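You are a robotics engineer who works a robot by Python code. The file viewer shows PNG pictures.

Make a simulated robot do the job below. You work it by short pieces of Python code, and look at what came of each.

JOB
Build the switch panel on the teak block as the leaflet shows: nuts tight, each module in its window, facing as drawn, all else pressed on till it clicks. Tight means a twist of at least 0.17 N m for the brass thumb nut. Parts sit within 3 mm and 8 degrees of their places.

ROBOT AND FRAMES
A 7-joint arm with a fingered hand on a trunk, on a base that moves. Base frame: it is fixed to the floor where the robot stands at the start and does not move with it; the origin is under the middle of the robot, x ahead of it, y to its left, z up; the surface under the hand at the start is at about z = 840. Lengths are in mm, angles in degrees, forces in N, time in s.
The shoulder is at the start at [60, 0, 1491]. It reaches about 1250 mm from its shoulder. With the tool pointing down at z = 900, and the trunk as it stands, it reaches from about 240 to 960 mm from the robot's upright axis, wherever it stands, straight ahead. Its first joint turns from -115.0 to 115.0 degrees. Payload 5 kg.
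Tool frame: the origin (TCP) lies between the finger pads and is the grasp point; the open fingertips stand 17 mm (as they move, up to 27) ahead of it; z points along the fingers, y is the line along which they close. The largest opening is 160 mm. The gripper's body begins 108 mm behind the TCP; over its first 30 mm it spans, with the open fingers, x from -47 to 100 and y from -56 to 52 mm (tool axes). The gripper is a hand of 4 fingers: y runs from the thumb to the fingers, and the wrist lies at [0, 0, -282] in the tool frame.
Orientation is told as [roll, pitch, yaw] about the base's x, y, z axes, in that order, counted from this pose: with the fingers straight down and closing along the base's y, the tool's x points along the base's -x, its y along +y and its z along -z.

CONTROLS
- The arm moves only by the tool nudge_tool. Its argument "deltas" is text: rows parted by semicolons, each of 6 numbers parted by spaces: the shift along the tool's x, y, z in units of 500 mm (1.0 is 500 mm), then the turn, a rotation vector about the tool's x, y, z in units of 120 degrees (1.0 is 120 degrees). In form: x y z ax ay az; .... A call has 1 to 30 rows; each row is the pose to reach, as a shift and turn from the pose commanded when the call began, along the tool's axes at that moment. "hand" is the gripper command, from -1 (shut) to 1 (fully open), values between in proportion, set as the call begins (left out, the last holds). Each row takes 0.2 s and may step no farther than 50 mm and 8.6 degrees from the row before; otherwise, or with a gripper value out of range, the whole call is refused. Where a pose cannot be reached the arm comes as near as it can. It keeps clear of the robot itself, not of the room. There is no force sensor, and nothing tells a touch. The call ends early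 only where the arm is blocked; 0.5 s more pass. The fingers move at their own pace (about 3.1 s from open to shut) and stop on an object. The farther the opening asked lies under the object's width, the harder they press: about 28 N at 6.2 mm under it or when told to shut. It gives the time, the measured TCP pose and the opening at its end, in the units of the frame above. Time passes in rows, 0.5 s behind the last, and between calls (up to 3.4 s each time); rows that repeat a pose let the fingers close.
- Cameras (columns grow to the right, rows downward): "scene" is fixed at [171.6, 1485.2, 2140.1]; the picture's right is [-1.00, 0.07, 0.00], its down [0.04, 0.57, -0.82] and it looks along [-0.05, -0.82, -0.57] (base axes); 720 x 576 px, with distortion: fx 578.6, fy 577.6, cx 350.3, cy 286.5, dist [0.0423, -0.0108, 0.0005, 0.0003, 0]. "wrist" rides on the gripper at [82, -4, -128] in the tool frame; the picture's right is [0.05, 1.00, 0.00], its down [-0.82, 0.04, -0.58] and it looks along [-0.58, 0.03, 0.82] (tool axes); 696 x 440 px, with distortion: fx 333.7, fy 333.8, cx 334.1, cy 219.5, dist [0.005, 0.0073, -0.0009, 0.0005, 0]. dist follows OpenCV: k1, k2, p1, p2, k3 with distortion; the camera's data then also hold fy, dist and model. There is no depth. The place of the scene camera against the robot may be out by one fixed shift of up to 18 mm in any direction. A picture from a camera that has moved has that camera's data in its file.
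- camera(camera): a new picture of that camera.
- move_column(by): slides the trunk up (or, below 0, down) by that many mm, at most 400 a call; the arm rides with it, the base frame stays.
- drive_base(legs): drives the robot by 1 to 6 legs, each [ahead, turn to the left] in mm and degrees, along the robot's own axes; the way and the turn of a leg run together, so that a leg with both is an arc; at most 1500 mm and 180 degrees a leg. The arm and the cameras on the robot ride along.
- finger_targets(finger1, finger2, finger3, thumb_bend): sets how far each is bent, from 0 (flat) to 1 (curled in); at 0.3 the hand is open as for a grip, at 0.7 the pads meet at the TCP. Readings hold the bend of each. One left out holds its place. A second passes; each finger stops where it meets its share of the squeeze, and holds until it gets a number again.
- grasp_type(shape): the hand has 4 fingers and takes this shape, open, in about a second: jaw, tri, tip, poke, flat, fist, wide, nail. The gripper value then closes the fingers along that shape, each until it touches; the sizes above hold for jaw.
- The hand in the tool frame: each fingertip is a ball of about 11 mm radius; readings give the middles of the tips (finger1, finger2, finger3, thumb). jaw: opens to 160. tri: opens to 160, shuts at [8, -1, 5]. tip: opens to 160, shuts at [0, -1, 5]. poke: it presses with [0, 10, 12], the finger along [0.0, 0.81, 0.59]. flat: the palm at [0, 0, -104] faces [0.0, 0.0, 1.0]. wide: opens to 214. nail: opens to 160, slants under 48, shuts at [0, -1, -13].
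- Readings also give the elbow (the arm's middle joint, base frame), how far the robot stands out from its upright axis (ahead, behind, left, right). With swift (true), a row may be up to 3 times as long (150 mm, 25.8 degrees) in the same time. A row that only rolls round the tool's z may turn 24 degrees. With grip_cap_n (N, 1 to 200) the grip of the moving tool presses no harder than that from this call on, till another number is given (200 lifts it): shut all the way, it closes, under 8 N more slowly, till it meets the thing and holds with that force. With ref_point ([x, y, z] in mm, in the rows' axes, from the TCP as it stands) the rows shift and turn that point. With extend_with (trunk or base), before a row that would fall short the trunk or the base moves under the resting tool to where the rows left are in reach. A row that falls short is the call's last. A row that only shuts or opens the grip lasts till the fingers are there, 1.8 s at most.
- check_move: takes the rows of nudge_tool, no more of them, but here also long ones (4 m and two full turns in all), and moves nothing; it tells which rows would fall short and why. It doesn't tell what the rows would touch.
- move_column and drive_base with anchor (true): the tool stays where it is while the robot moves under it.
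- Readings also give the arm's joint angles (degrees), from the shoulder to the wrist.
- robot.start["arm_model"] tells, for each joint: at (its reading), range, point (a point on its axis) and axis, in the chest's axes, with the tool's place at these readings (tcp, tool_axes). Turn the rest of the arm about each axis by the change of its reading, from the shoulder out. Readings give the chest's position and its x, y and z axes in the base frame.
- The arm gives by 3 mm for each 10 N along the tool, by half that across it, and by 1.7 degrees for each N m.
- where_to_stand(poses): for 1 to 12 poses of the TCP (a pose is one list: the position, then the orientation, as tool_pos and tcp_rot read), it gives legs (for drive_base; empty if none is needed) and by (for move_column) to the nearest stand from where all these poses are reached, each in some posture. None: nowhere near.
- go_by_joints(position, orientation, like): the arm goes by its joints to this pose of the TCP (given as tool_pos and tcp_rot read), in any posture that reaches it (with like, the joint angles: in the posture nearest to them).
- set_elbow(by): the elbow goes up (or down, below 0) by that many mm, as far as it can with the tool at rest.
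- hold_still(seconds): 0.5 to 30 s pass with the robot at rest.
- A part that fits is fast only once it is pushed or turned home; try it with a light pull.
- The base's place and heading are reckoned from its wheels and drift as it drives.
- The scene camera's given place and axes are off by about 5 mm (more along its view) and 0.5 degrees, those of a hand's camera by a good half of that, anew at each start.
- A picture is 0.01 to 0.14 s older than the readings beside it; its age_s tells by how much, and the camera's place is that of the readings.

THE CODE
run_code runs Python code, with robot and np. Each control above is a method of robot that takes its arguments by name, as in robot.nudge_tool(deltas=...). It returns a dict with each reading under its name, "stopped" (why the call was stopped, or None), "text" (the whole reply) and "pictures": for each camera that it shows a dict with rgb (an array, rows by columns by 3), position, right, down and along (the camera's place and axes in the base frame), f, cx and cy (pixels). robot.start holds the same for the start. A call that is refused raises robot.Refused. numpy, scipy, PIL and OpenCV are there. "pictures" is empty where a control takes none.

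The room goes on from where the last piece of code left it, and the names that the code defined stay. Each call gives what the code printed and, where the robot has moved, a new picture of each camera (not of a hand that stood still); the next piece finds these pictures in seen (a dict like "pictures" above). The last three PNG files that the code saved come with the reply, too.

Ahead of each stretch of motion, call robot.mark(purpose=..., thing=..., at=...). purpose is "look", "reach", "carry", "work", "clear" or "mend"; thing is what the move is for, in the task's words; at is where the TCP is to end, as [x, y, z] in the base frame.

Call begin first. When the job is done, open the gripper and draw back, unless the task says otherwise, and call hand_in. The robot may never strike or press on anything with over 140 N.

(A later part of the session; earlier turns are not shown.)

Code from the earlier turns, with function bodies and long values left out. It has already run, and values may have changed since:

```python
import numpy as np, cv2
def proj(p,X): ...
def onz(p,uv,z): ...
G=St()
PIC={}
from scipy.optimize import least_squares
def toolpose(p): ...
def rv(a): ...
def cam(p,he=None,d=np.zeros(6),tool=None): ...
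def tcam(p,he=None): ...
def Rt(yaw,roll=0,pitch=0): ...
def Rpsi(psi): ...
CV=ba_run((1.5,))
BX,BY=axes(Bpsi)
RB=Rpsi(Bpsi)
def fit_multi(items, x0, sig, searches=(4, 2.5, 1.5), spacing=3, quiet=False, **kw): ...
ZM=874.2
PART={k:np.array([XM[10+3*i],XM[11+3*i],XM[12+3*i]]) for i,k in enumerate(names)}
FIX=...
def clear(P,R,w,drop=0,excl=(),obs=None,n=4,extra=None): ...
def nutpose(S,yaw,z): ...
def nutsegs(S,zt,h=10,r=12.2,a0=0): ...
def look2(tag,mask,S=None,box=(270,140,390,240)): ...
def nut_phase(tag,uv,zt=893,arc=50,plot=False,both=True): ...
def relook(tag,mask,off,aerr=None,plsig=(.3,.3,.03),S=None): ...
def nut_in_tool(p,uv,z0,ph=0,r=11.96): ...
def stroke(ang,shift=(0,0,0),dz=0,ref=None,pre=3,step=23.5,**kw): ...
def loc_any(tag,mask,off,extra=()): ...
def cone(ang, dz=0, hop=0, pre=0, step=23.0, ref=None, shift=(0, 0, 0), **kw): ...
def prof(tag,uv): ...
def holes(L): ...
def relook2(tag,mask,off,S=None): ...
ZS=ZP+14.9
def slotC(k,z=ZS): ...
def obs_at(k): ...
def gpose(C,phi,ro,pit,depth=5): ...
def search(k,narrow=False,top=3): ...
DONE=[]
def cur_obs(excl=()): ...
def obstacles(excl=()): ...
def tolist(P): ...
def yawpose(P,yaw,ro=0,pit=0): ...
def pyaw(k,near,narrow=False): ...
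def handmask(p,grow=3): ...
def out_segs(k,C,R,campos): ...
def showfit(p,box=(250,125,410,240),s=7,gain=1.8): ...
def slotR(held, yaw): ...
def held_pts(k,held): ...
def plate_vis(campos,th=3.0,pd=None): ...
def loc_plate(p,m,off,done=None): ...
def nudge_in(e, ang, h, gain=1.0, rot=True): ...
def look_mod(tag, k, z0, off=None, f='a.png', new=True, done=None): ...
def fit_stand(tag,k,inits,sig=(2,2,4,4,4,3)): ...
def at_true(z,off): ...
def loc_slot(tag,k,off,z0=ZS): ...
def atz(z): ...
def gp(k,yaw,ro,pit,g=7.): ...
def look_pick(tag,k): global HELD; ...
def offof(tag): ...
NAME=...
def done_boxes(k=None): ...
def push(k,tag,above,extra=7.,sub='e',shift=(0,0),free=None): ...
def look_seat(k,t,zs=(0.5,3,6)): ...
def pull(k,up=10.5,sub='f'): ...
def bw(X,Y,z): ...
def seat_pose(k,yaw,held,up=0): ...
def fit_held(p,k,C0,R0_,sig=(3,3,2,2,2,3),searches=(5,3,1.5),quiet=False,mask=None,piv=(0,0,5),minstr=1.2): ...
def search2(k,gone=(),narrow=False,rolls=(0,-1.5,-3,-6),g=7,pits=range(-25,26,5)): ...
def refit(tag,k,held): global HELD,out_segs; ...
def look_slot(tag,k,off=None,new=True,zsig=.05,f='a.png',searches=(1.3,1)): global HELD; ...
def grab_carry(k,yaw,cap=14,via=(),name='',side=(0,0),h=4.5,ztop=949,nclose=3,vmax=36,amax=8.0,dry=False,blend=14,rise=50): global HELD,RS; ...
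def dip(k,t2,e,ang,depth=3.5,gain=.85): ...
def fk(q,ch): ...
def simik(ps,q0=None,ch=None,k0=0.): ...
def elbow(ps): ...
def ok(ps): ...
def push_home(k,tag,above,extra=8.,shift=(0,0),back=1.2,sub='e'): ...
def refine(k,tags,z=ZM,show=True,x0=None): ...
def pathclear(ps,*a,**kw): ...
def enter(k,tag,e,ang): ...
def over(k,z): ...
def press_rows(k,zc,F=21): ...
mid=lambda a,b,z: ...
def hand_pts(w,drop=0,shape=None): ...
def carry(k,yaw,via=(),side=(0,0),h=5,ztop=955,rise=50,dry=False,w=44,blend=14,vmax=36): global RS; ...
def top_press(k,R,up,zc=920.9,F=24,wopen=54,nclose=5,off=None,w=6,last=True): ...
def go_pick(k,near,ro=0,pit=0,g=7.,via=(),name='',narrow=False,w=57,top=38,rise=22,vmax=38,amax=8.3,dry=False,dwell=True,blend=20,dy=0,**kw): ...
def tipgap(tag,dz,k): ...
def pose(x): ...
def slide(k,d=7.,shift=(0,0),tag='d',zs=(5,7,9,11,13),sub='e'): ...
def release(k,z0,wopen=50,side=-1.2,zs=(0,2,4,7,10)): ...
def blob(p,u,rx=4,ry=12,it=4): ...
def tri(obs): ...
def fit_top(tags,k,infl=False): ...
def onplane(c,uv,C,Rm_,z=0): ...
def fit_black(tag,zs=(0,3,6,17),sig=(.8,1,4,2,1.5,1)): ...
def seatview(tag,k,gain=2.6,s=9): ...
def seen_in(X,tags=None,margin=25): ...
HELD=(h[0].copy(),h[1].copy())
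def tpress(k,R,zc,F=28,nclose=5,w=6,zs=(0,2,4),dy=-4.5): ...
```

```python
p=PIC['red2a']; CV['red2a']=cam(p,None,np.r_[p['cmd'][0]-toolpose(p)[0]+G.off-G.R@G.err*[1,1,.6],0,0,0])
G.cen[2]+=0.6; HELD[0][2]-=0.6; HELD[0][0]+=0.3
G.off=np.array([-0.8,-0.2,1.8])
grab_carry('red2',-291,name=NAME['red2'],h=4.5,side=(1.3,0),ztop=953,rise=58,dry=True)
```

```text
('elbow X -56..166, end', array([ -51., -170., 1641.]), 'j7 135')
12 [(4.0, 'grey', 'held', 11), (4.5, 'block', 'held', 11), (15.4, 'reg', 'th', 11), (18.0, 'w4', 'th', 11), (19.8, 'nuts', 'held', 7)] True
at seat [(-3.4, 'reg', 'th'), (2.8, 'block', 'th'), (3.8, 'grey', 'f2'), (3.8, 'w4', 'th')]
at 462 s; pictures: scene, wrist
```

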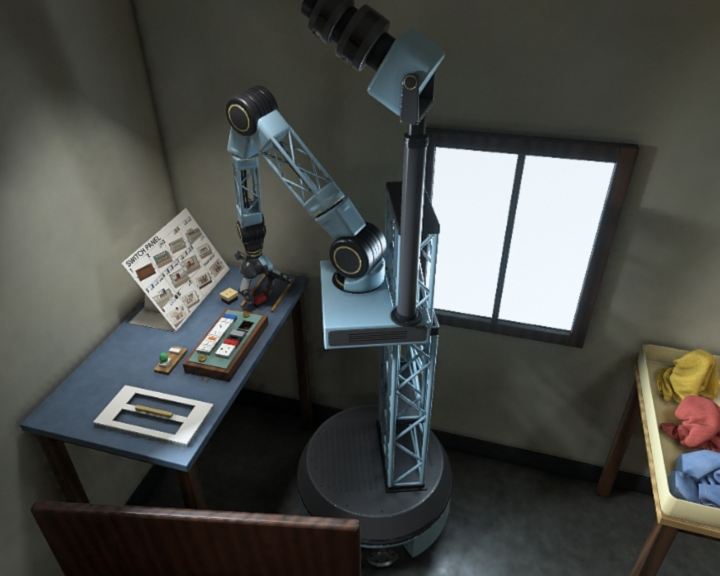

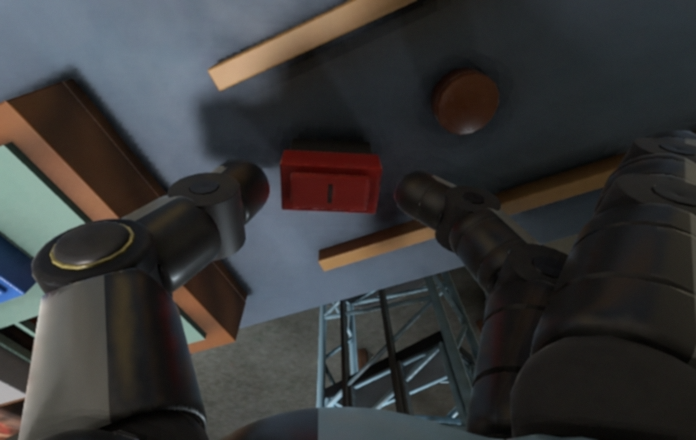

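```python
c,e,ang=grab_carry('red2',-291,name=NAME['red2'],h=4.5,side=(1.3,0),ztop=953,rise=58)
```

```text
('elbow X -56..166, end', array([ -51., -170., 1641.]), 'j7 135')
12 [(4.0, 'grey', 'held', 11), (4.5, 'block', 'held', 11), (15.4, 'reg', 'th', 11), (18.0, 'w4', 'th', 11), (19.8, 'nuts', 'held', 7)] True
t=465.6 pos [451.7, -86.4, 928.5] rot [0.1, 0.2, 69.1] w 41.5 err [-2.5  3.1  1.4] aerr [-0.   0.1  0.1] stopped None
[[29.3, 105.6, -0.3], [0.6, 31.2, 5.9], [-30.1, 95.4, 3.6], [0.1, -33.0, 4.8]]
in grip [0.2  0.81 5.96] expected [0.6 0.2 7. ] turned [1.47 0.71 0.35] sd [0.09 0.05 0.14 0.22 0.12 0.14]
red2b held [0.21 0.78 5.97] (0.10) | bottom vs window [ 0.22 -0.77  5.09] tilt [ 1.32 -0.81 -0.3 ] | true-cmd [-1.28  1.27  1.34] med 0.07 n 269
at 466 s; pictures: scene, wrist, b.png, a.png
```

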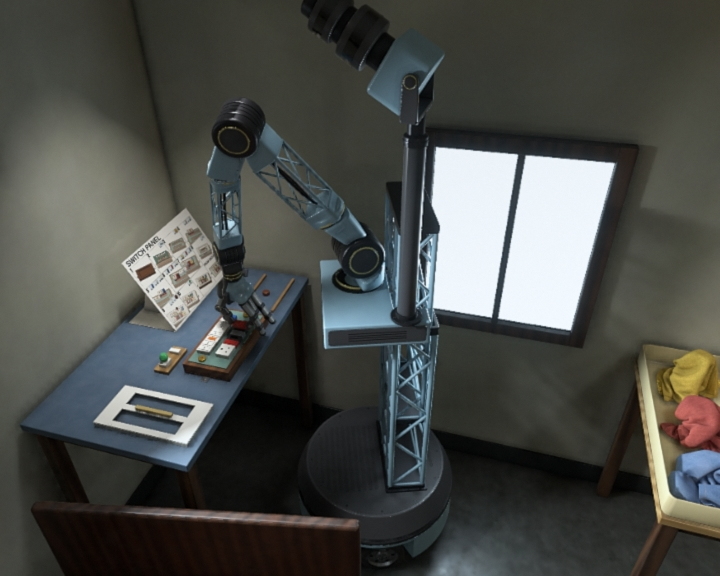

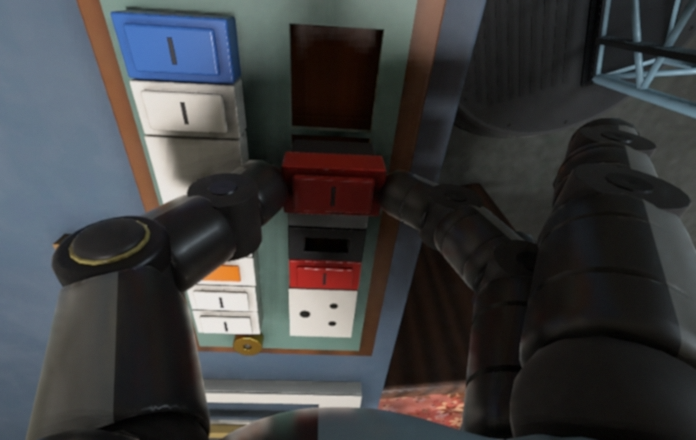

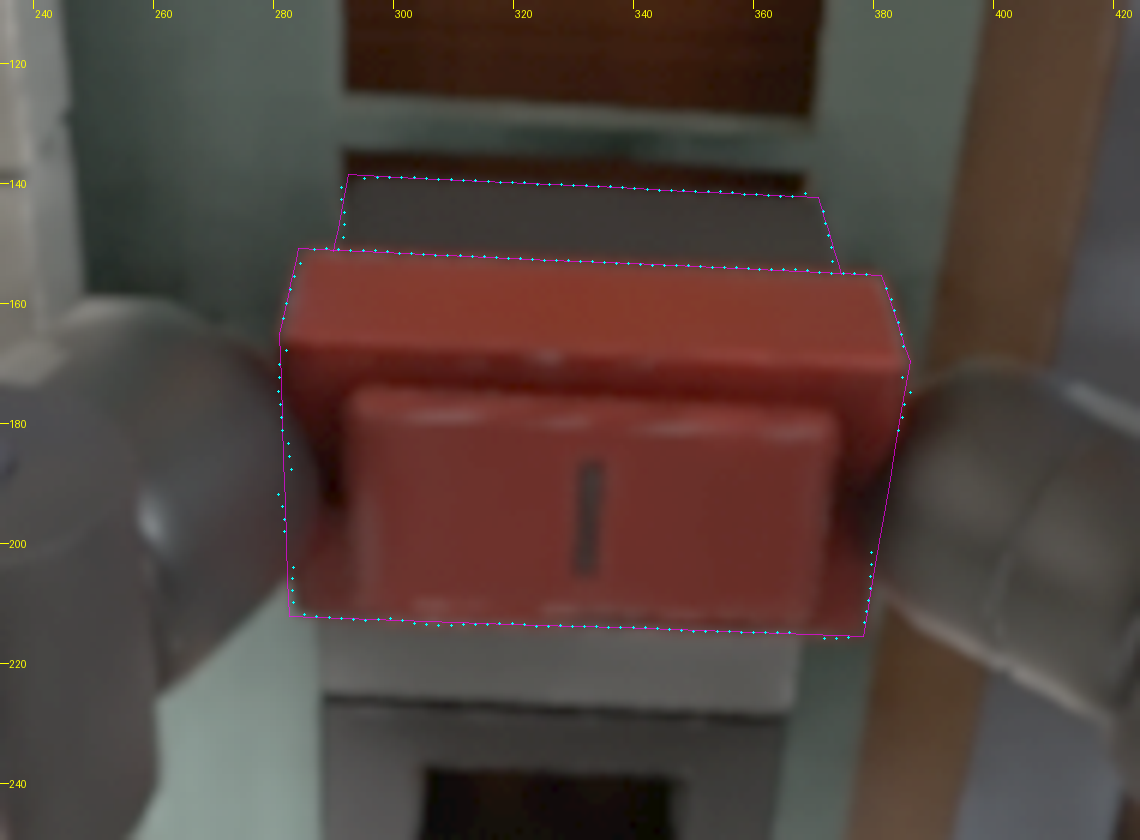

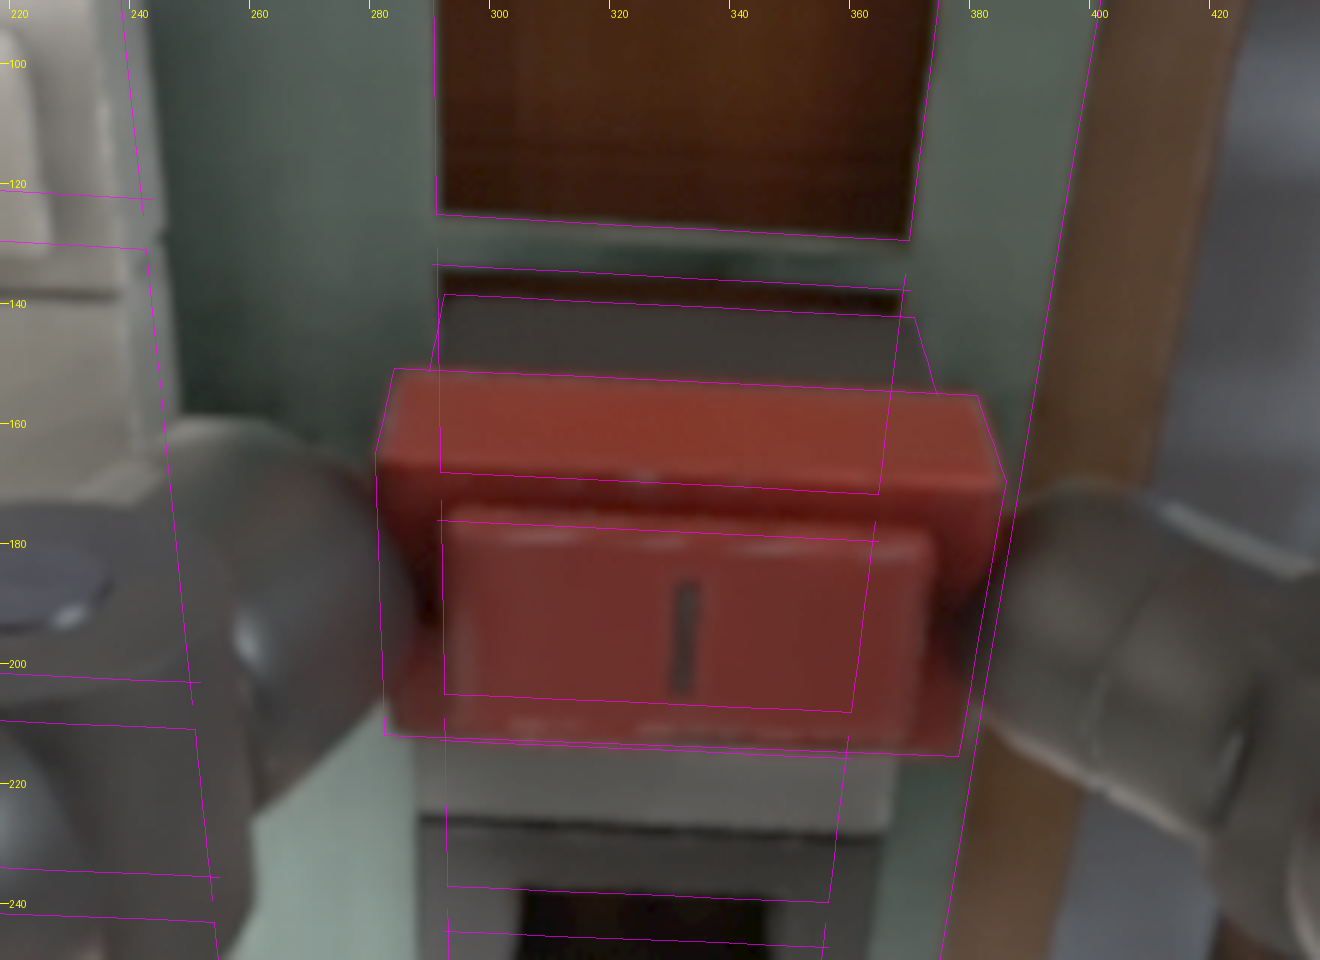

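```python
x=enter('red2','red2b',e,ang); print(x)
```

```text
red2c held [0.32 0.87 6.  ] (0.13) | bottom vs window [0.93 0.88 2.9 ] tilt [ 0.09  0.77 -0.11] | true-cmd [-0.5  -0.62  2.47] med 0.09 n 249
red2d true [454.39 -89.01 919.07] true-cmd [-0.42  0.03  1.67] med 0.07
bottom if unshifted [-0.49  0.06 -4.31]
red2d red2 offset [-0.32 -0.05] above seat 15.71 tilt [-0.2  -1.16  0.26] sd [0.2  0.06 0.16 0.46 1.27 0.25]
give [-0.64 -0.15 -0.81]
[ -0.32  -0.05 913.11  -0.2   -1.16   0.26]
at 467 s; pictures: scene, wrist, a.png
```

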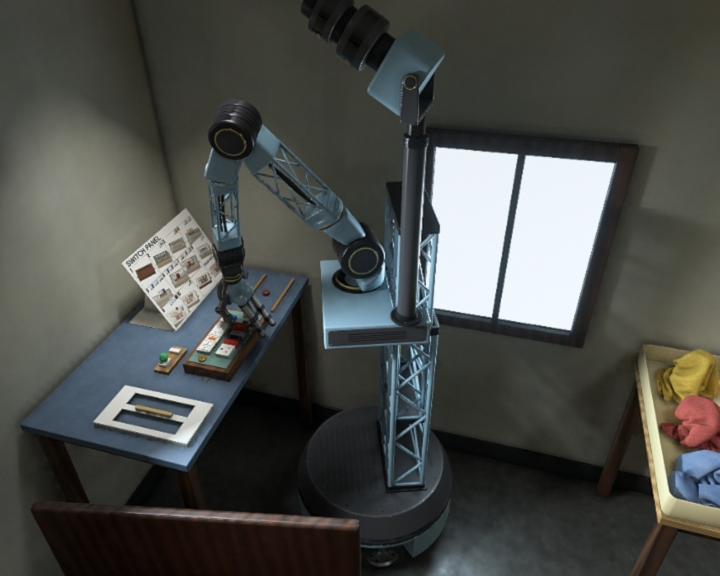

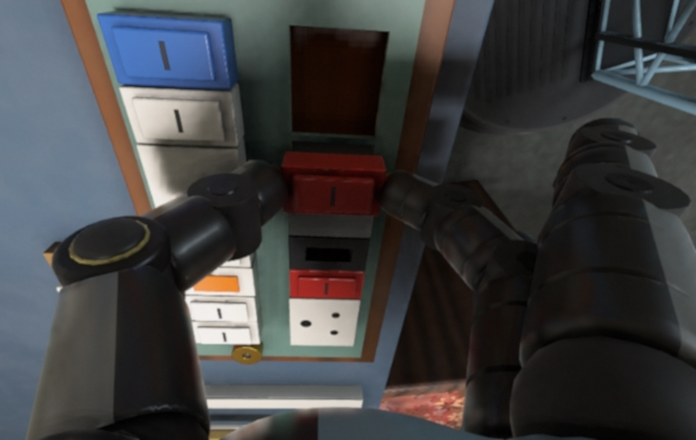

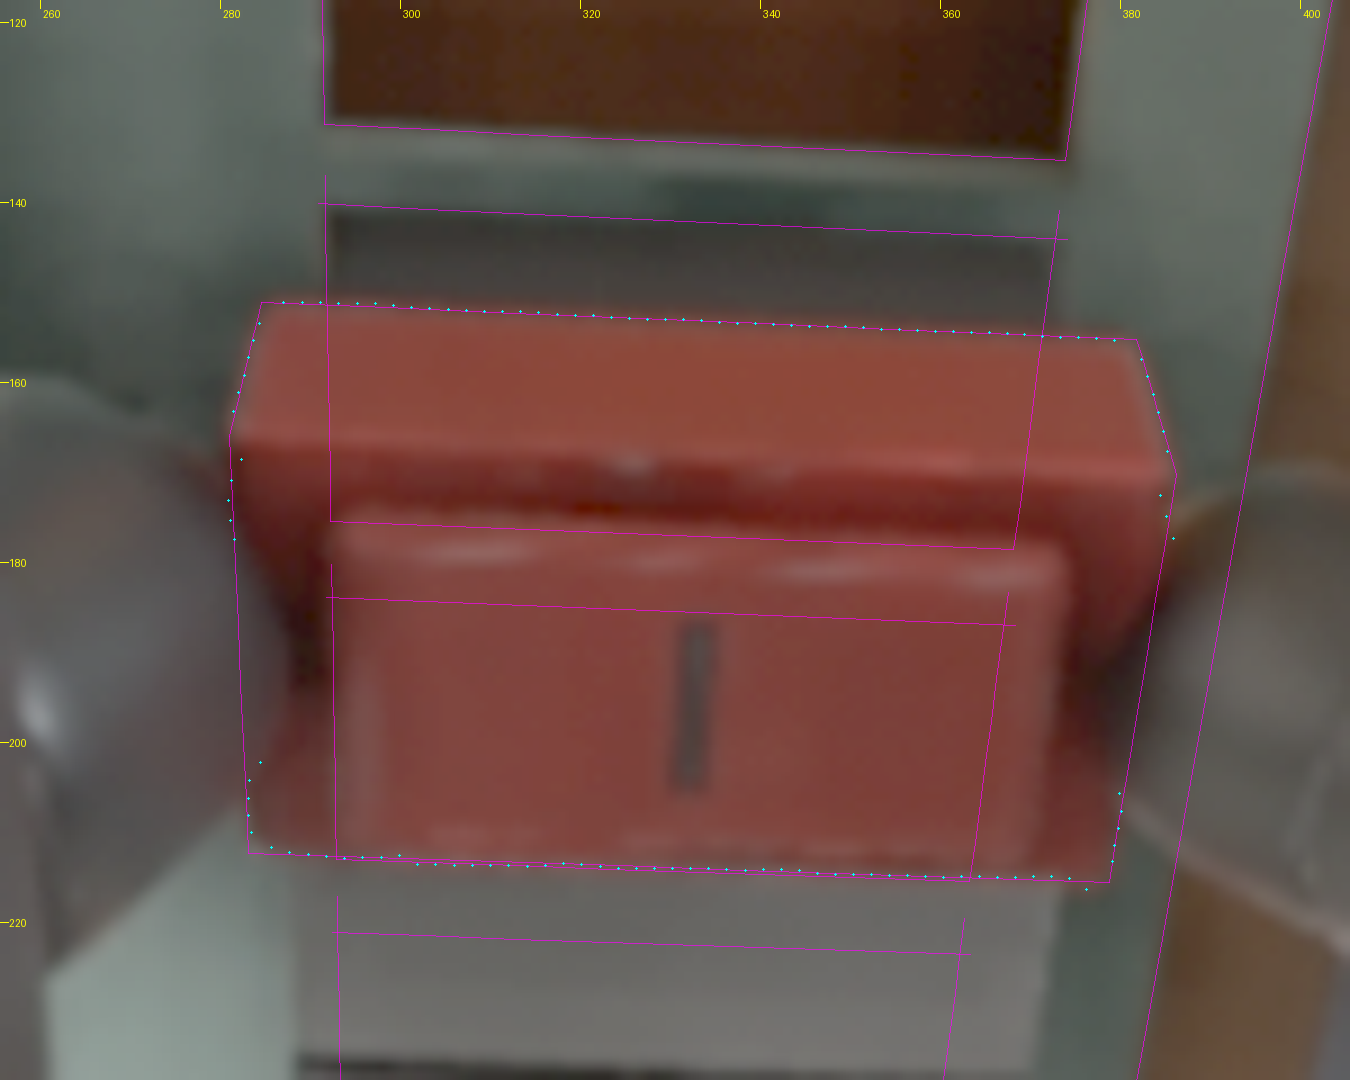

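```python
print(tipgap('red2d',12,'red2'))
slide('red2',12.3,shift=(0.5,-0.2),tag='d',zs=(2,4,6))
print(tipgap('red2e',0,'red2')); c=CV['red2e']; Pt,Rl=c['T']; print('top if unshifted',RB.T@(Pt+Rl@HELD[0]-slotC('red2',ZS)))
```

```text
[(np.float64(81.7), 'grey'), (np.float64(4.9), 'grey'), (np.float64(61.0), 'grey'), (np.float64(-1.1), 'reg')]
t=468.3 pos [454.6, -88.3, 909.1] rot [0.8, -0.6, 69.2] w 41.6 err [0.2 1.1 4. ] aerr [ 0.2 -0.1 -0.1] stopped None
[[29.3, 105.6, -0.3], [0.6, 31.2, 5.9], [-30.1, 95.4, 3.6], [0.0, -32.3, 2.9]]
red2e true [454.5  -89.3  909.23] true-cmd [0.07 0.13 4.12] med 0.10
force about 8 N
red2e red2 offset [-0.1  -0.02] above seat 6.20 tilt [ 0.03 -0.53  0.29] sd [0.15 0.06 0.16 0.46 0.84 0.25]
[(np.float64(81.9), 'grey'), (np.float64(5.8), 'grey'), (np.float64(61.1), 'grey'), (np.float64(1.3), 'reg')]
top if unshifted [0.2  0.15 5.84]
at 468 s; pictures: scene, wrist, a.png
```

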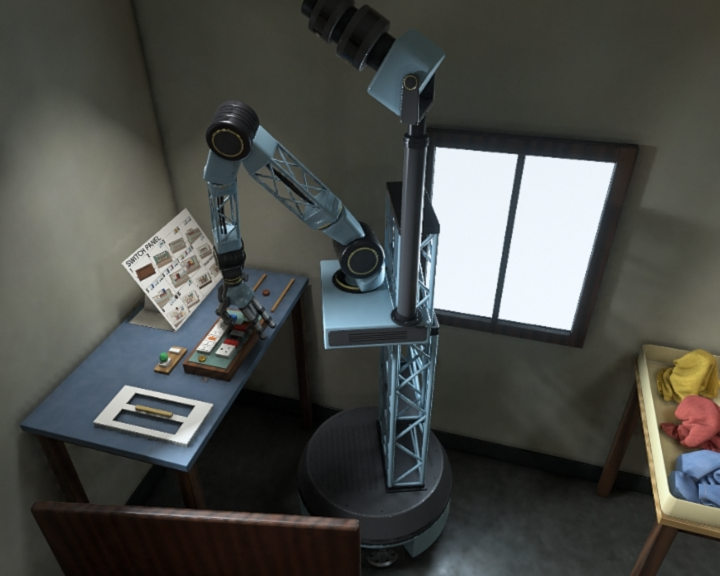

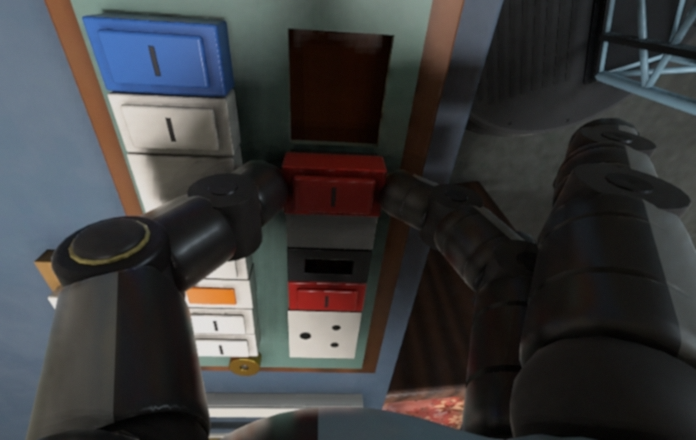

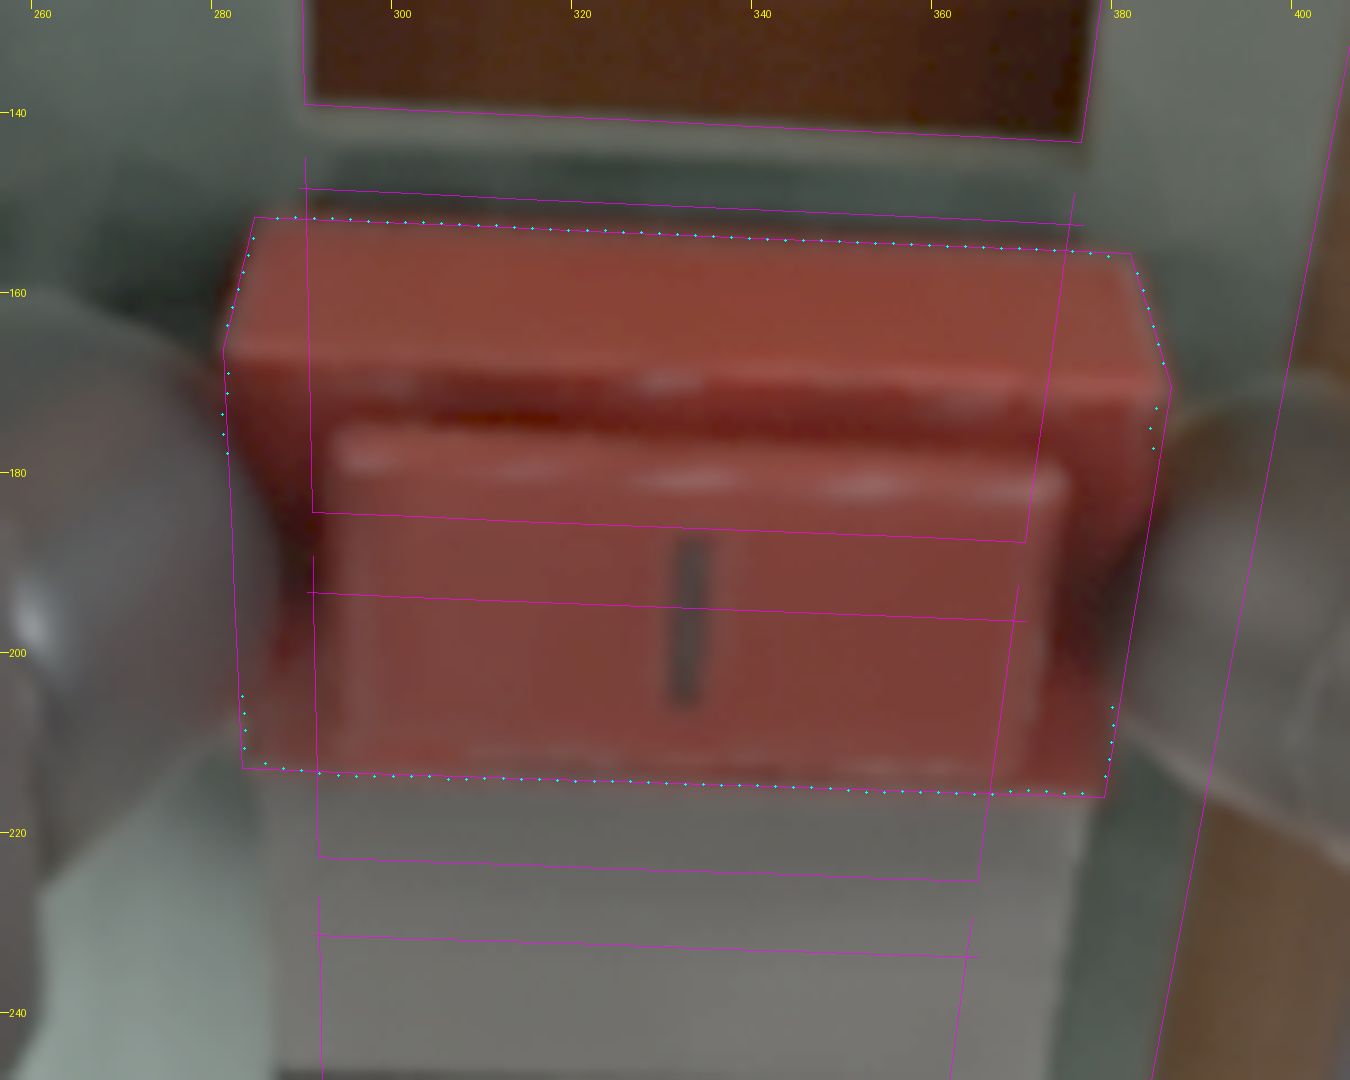

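```python
x=release('red2',932,wopen=49,side=-1.5)
```

```text
red2r true [453.15 -89.16 932.76] true-cmd [ 0.11 -0.27  2.56] med 0.07
red2r red2 offset [ 0.69 -0.77] above seat 6.54 tilt [0.91 2.33 0.31] sd [0.19 0.05 0.23 0.6  0.67 0.27]
at 469 s; pictures: scene, wrist, a.png
```

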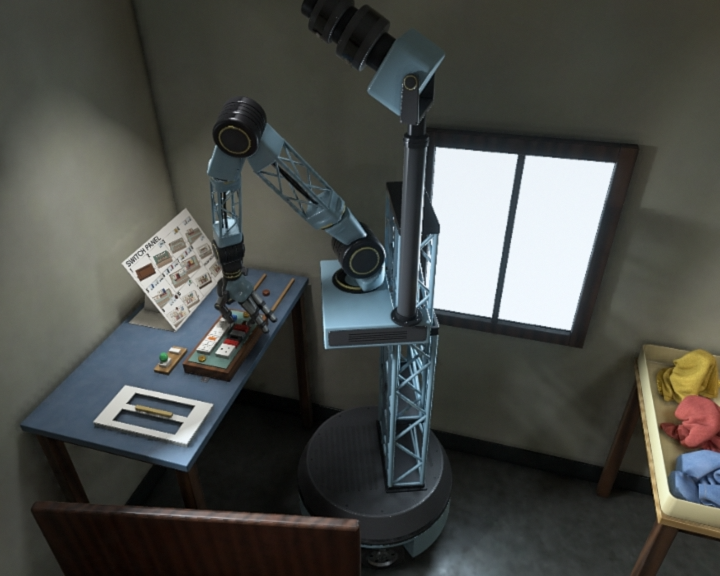

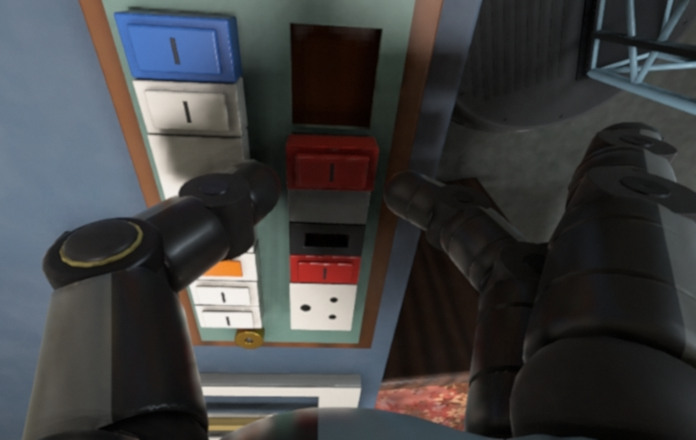

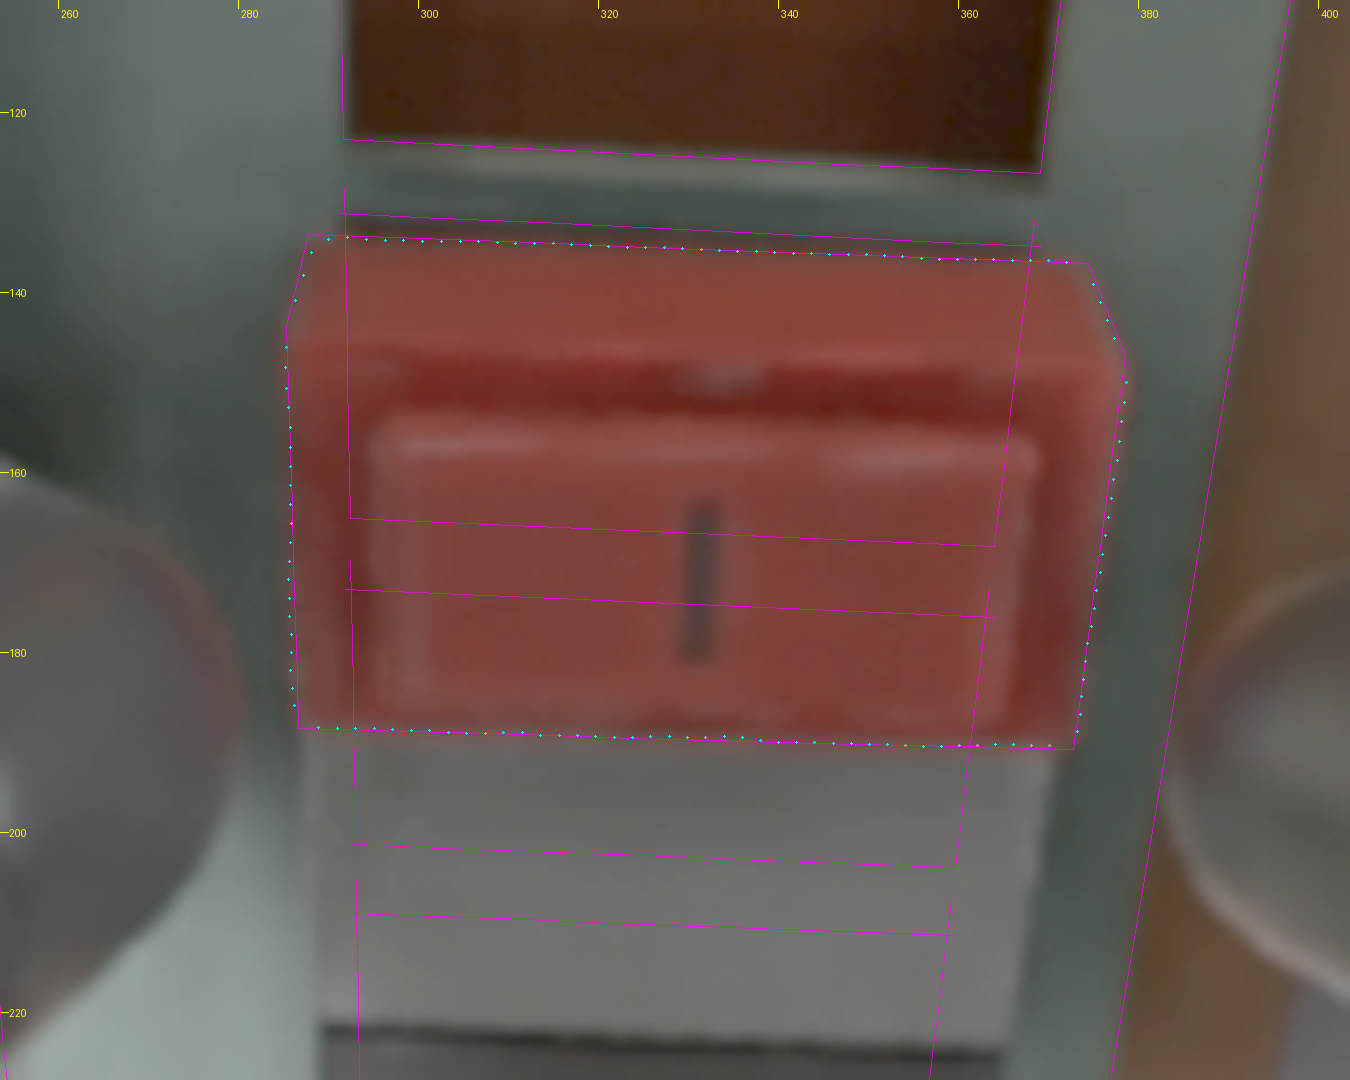

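```python
x=tpress('red2',Rt(-291),919.5,F=29,dy=-3.5)
```

```text
t=472.0 pos [451.8, -87.3, 918.8] rot [-1.1, 0.0, 69.2] w 6.7 err [ 1.3  0.3 11.7] aerr [-0.4 -1.   0.2] stopped None
[[30.3, 123.6, -13.8], [-0.1, 10.2, 5.1], [-30.8, 123.9, -14.3], [0.0, -12.2, 2.4]]
red2t true [452.53 -88.03 919.94] true-cmd [ 2.01 -0.42 12.87] med 0.08
force about 34 N
red2t red2 offset [ 0.09 -0.61] above seat 0.99 tilt [-0.61 -0.88  0.42] sd [0.21 0.06 0.31 1.04 0.9  0.42]
at 472 s; pictures: scene, wrist, a.png, b.png
```

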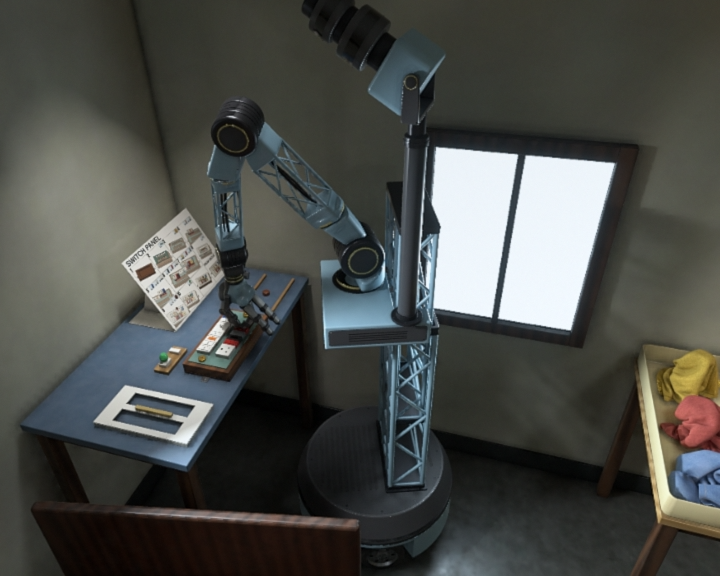

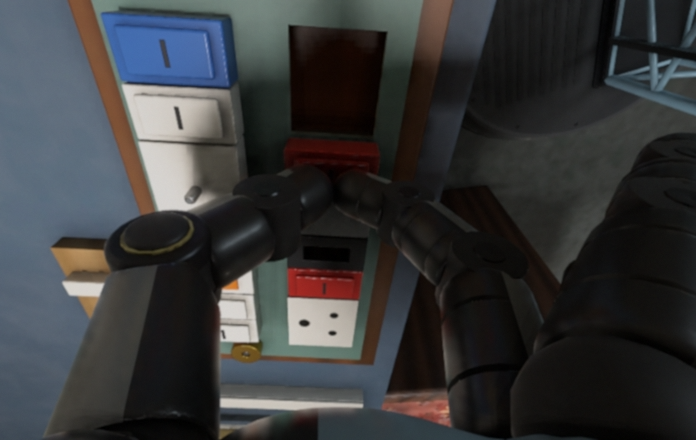

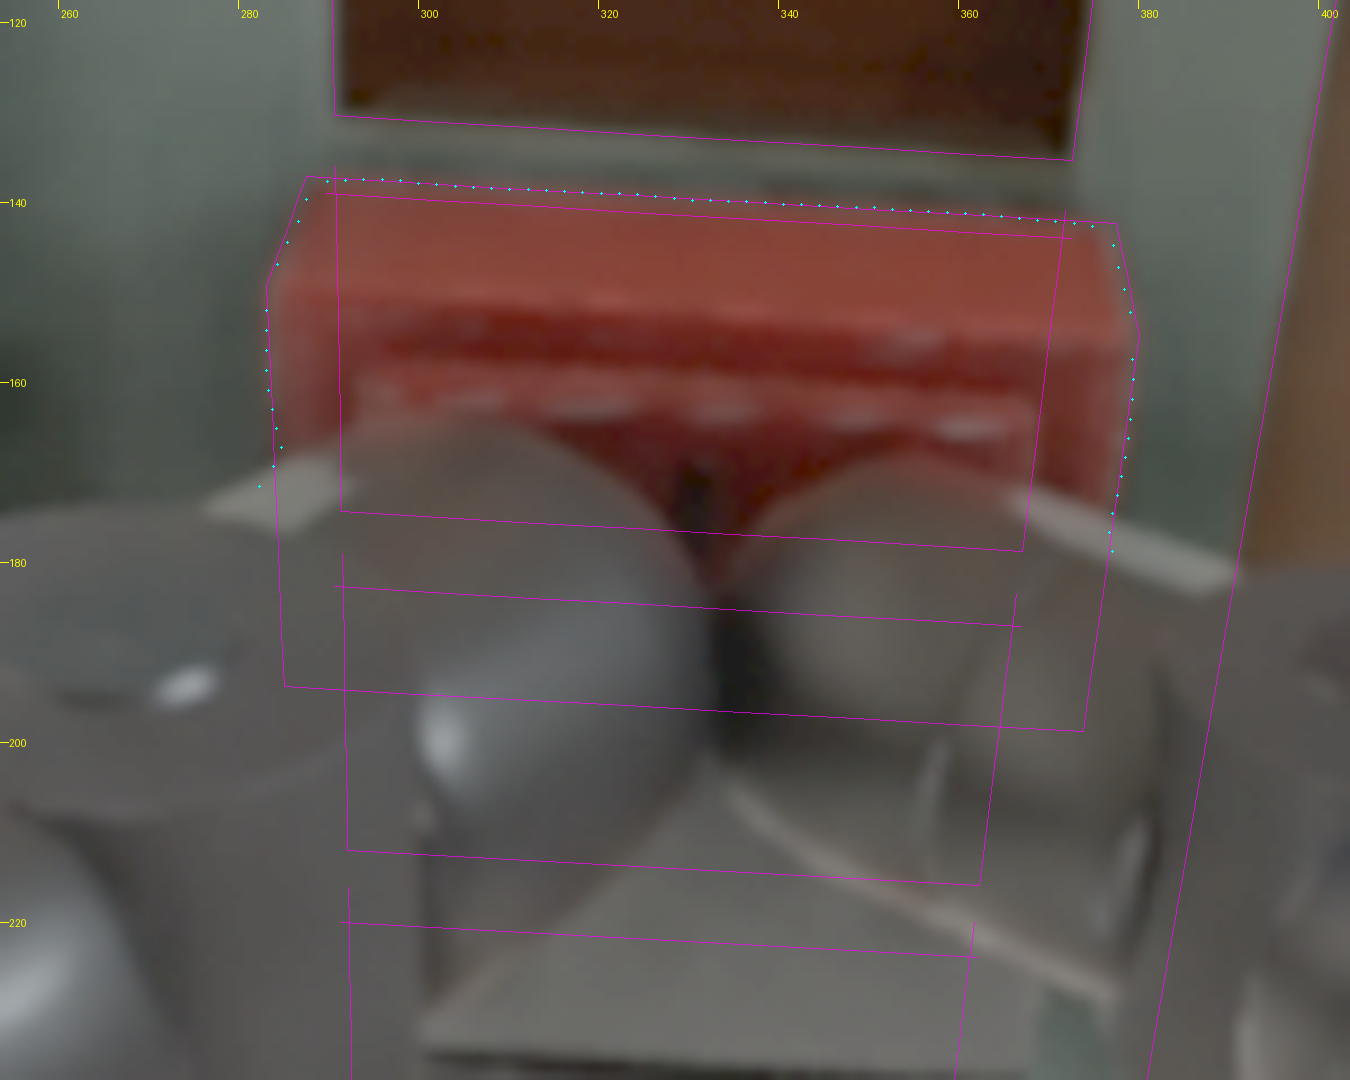

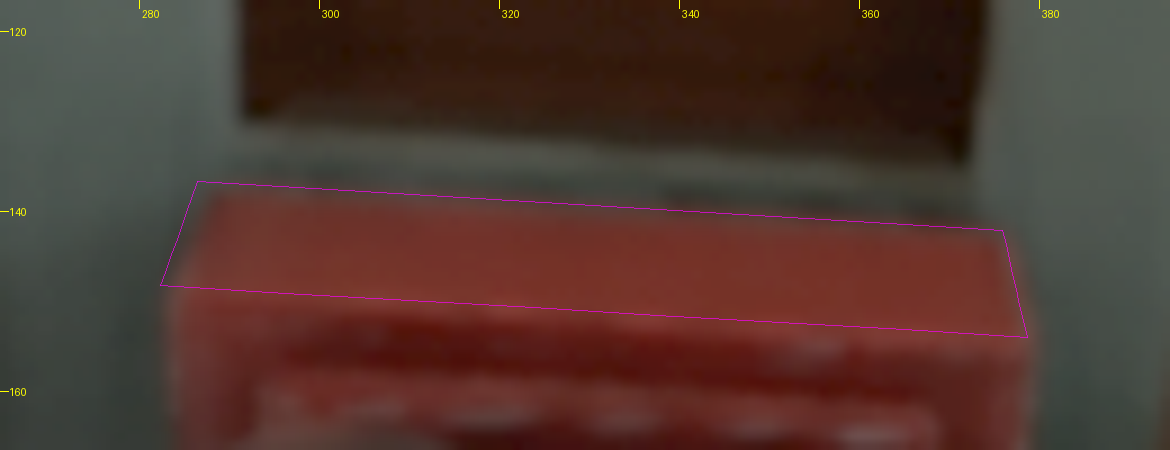

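```python
DONE.append('red2')
def tri_rect(tags,k,a0,b0,z0,minstr=2):
    def sf(x):
        C=slotC(k,x[2])+x[0]*BX+x[1]*BY; Q=rv([0,0,x[5]])@RB; P=lambda a,b:C+Q@[a,b,0]; a,b=x[3],x[4]
        return [(P(-a,-b),P(-a,b)),(P(a,-b),P(a,b)),(P(-a,-b),P(a,-b)),(P(-a,b),P(a,b))]
    x=fit_multi([(CV[t],handmask(PIC[t],2),lambda x:(sf(x),[])) for t in tags],[0,0,z0,a0,b0,0],(2,2,4,1,1,2),searches=(3,2,1.5),spacing=1.5,quiet=True,minstr=minstr)
    print(k,'X,Y %.2f %.2f'%tuple(x[:2]),'z-ZS %.2f'%(x[2]-ZS),'half',x[3:5],'psi %.1f'%x[5],'sd',G.sd,G.med); return x
xb=tri_rect(['greye','greyr','red2b','red2c','red2d','red2e','red2r','red2t'],'black',5.1,13.56,ZS)
xb=tri_rect(['blackv','blacku','greye','greyr','red2b','red2c','red2d','red2e','red2r','red2t'],'black',5.1,13.56,ZS)
def blob(tag,X,r=6):
    c=CV[tag]; u=np.ravel(proj(c,X)); g=PIC[tag]['rgbf'].mean(2)
    for it in range(3):
        x0,y0=int(round(u[0])),int(round(u[1])); w=g[y0-r:y0+r+1,x0-r:x0+r+1]; bg=np.percentile(w,80); d=np.clip(bg*.85-w,0,None)
        yy,xx=np.mgrid[-r:r+1,-r:r+1]; u=np.array([x0+(d*xx).sum()/d.sum(),y0+(d*yy).sum()/d.sum()])
    return u
c=CV['red2r']; H=[onz(c,np.array(u),ZS) for u in([305.5,307.5],[334,299.5],[332.5,317])]; H=[np.ravel(h) for h in H]
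tags=['blackb','blackc','blackd','blacke','blackr','blackt','blacku','blackv','greyb','greyc','greye','greyr','greyt','red2b','red2c','red2e','red2r','red2t','pin3r']
for h in H:
    U=[(t,blob(t,h,9 if h is H[0] else 6)) for t in tags[:-1]]
    f=lambda X:np.concatenate([np.ravel(proj(CV[t],X))-u for t,u in U]); s=least_squares(f,h,loss='soft_l1',f_scale=.3); print(RB.T@(s.x-slotC('pin3',ZS)),np.abs(f(s.x)).mean())
```

```text
black X,Y -0.09 -0.60 z-ZS 1.31 half [ 5.16 13.35] psi -0.3 sd [0.18 0.03 0.2  0.02 0.03 0.12] [0.13, 0.14, 0.19, 0.13, 0.09, 0.13, 0.08, 0.14]
black X,Y 0.18 -0.59 z-ZS 1.60 half [ 5.17 13.32] psi -0.2 sd [0.1  0.03 0.11 0.02 0.03 0.12] [1.04, 0.47, 0.14, 0.13, 0.15, 0.15, 0.09, 0.11, 0.08, 0.13]
[ 0.42 11.95  1.58] 0.1683845962421889
[ 9.64 -8.03  1.38] 0.08812029235131844
[-7.58 -7.92  2.65] 0.2161169060920582
at 472 s; pictures: none, as the robot has not moved
```

```python
G.off=np.array([-0.8,-0.1,1.9])
search2('yellow',[],rolls=(0,-1.5,-3,-4.5,-6))
o=cur_obs(('yellow','table')); yw=pyaw('yellow',-313)
for ro,pit in((0,0),(0,5),(-1.5,0),(-3,0),(-3,5),(-4.5,0),(-4.5,5)):
    P,R=gp('yellow',yw,ro,pit); print(ro,pit,clear(P+G.off,R,57,0,obs=o,n=3),clear(P+G.off,R,44,7,obs=o,n=2))
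    held=(R.T@(np.r_[PART['yellow'][:2],ZM]-P-G.off),R.T@Rpsi(PART['yellow'][2])); print('   seat+5',clear(*seat_pose('yellow',-291,held,5),42,18,excl=('yellow',),n=3))
```

```text
yellow  yaw 47 phi 248 (12.0, 0, 0, (13.7, 'block', 'idle'), (13.8, 'block', 'idle')) (11.2, 0, -5, (16.5, 'block', 'idle'), (15.6, 'block', 'idle'))
yellow  yaw -133 phi 68 (-2.2, -6, 25, (6.4, 'leaflet', 'idle'), (9.0, 'leaflet', 'idle')) (-3.3, -6, 20, (4.5, 'leaflet', 'idle'), (7.2, 'leaflet', 'idle'))
0 0 [(13.7, 'block', 'idle'), (25.3, 'battens', 'f2'), (28.7, 'nuts', 'idle')] [(13.8, 'block', 'idle'), (29.8, 'battens', 'f2')]
   seat+5 [(-0.3, 'blue', 'th'), (-0.3, 'w4', 'th'), (9.4, 'block', 'f2')]
0 5 [(11.0, 'block', 'idle'), (25.2, 'battens', 'f2'), (27.7, 'nuts', 'idle')] [(12.4, 'block', 'idle'), (29.8, 'battens', 'f2')]
   seat+5 [(-0.3, 'blue', 'th'), (-0.3, 'w4', 'th'), (9.3, 'block', 'th')]
-1.5 0 [(15.8, 'block', 'idle'), (26.0, 'battens', 'f2'), (29.3, 'nuts', 'idle')] [(15.0, 'block', 'idle'), (30.3, 'battens', 'f2')]
   seat+5 [(-0.8, 'blue', 'th'), (-0.8, 'w4', 'th'), (8.4, 'block', 'th')]
-3 0 [(18.2, 'block', 'idle'), (26.7, 'battens', 'f2'), (30.2, 'nuts', 'idle')] [(16.4, 'block', 'idle'), (30.9, 'battens', 'f2')]
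   seat+5 [(-1.3, 'w4', 'th'), (-1.2, 'blue', 'th'), (7.5, 'block', 'th')]
-3 5 [(15.1, 'block', 'idle'), (26.7, 'battens', 'f2'), (28.6, 'nuts', 'idle')] [(14.3, 'block', 'idle'), (30.8, 'battens', 'f2')]
   seat+5 [(-1.3, 'blue', 'th'), (-1.3, 'w4', 'th'), (7.5, 'block', 'th')]
-4.5 0 [(20.7, 'block', 'idle'), (27.5, 'battens', 'f2'), (31.4, 'nuts', 'idle')] [(18.2, 'block', 'idle'), (31.4, 'battens', 'f2')]
   seat+5 [(-1.6, 'blue', 'th'), (-1.6, 'w4', 'th'), (6.6, 'block', 'th')]
-4.5 5 [(17.5, 'block', 'idle'), (27.4, 'battens', 'f2'), (29.5, 'nuts', 'idle')] [(15.7, 'block', 'idle'), (31.4, 'battens', 'f2')]
   seat+5 [(-1.6, 'blue', 'th'), (-1.6, 'w4', 'th'), (6.6, 'block', 'th')]
at 472 s; pictures: none, as the robot has not moved
```

```python
G.off=np.array([-0.8,-0.1,2.3]); PART['yellow'][:2]=[520.6,-340.7]
go_pick('yellow',-313,0,0,rise=48,top=55,dwell=False,w=58,dry=True)
go_pick('yellow',-313,0,0,rise=48,top=55,dwell=False,w=58)
```

```text
('elbow X -56..28, end', array([  28.,  -35., 1536.]), 'j7 139')
yaw -312.98070292901036 12 [(5.3, 'yellow', 'f2', 11), (14.1, 'block', 'idle', 11), (24.3, 'table', 'f2', 11), (24.8, 'battens', 'f2', 11), (31.1, 'nuts', 'idle', 10)] True
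('elbow X -56..28, end', array([  28.,  -35., 1536.]), 'j7 139')
yaw -312.98070292901036 12 [(5.3, 'yellow', 'f2', 11), (14.1, 'block', 'idle', 11), (24.3, 'table', 'f2', 11), (24.8, 'battens', 'f2', 11), (31.1, 'nuts', 'idle', 10)] True
t=474.9 pos [520.7, -340.5, 880.7] rot [0.0, 0.2, 46.9] w 56.9 err [-0.7 -0.3  1.8] aerr [-0.1  0.1 -0.1] stopped None
yellow in tool [0.31 0.61 4.68] err [ 0.01  0.91 -2.32] dyaw 0.0 med 0.24 | top vs pinch (world) [-0.67  0.61  0.32]
at 475 s; pictures: scene, wrist, a.png
```

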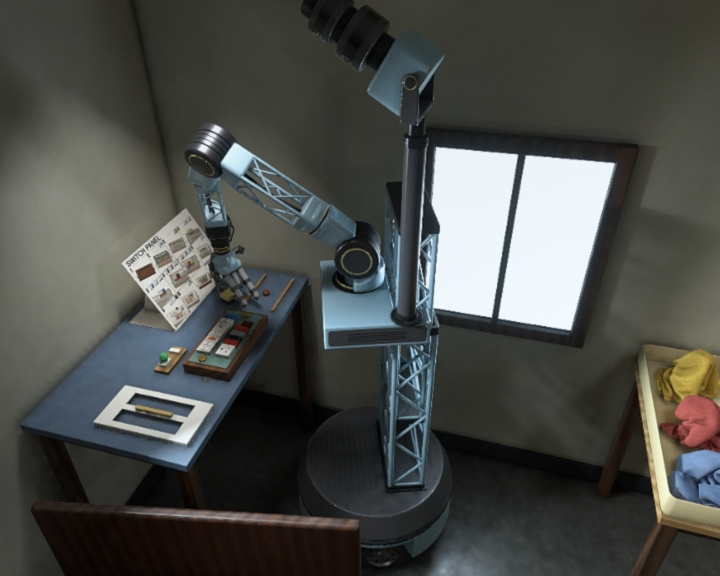

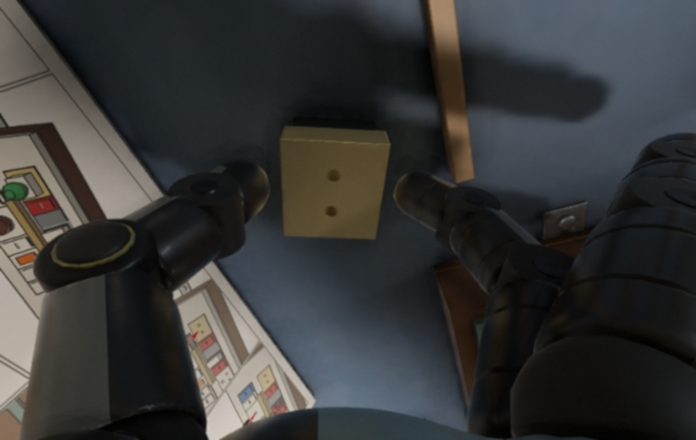

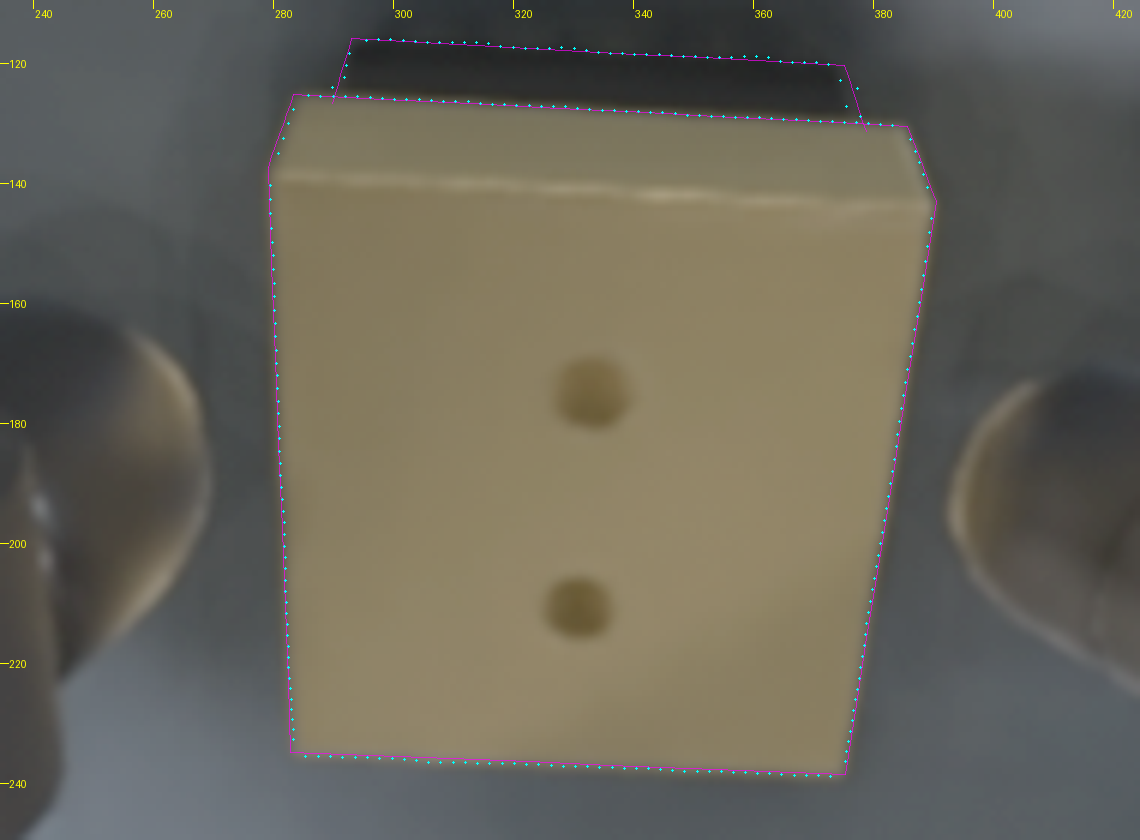

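```python
t=tcam(PIC['yellowa'])
for uv in[(333.3,175),(331,210.7),(326.7,175),(339.8,175),(333.3,168.6),(333.3,181.2)]: print(onplane(t,np.array(uv),*HELD))
p=PIC['yellowa']; CV['yellowa']=cam(p,None,np.r_[p['cmd'][0]-toolpose(p)[0]+G.off-G.R@G.err*[1,1,.5],0,0,0])
HELD[0][2]+=0.9; HELD[0][0]-=0.5; G.cen=G.R@(HELD[0]-[0.3,-0.3,5])
G.off=np.array([-0.6,0.2,1.8])
grab_carry('yellow',-291,name=NAME['yellow'],h=4.5,side=(1.5,0),ztop=953,rise=58,dry=True)
```

```text
[ 9.13 -0.08  0.  ]
[-9.62 -0.01 -0.  ]
[8.98 2.82 0.  ]
[ 9.28 -2.94  0.  ]
[12.22  0.09 -0.  ]
[ 6.07 -0.25  0.  ]
('elbow X -35..25, end', array([ -27., -158., 1642.]), 'j7 130')
11 [(4.2, 'red2', 'held', 10), (4.5, 'block', 'held', 10), (11.9, 'nuts', 'held', 10), (12.2, 'blue', 'held', 7), (20.7, 'w4', 'held', 8)] True
at seat [(-3.4, 'blue', 'th'), (-3.4, 'w4', 'th'), (2.7, 'block', 'th'), (14.3, 'reg', 'th')]
at 475 s; pictures: scene, wrist
```

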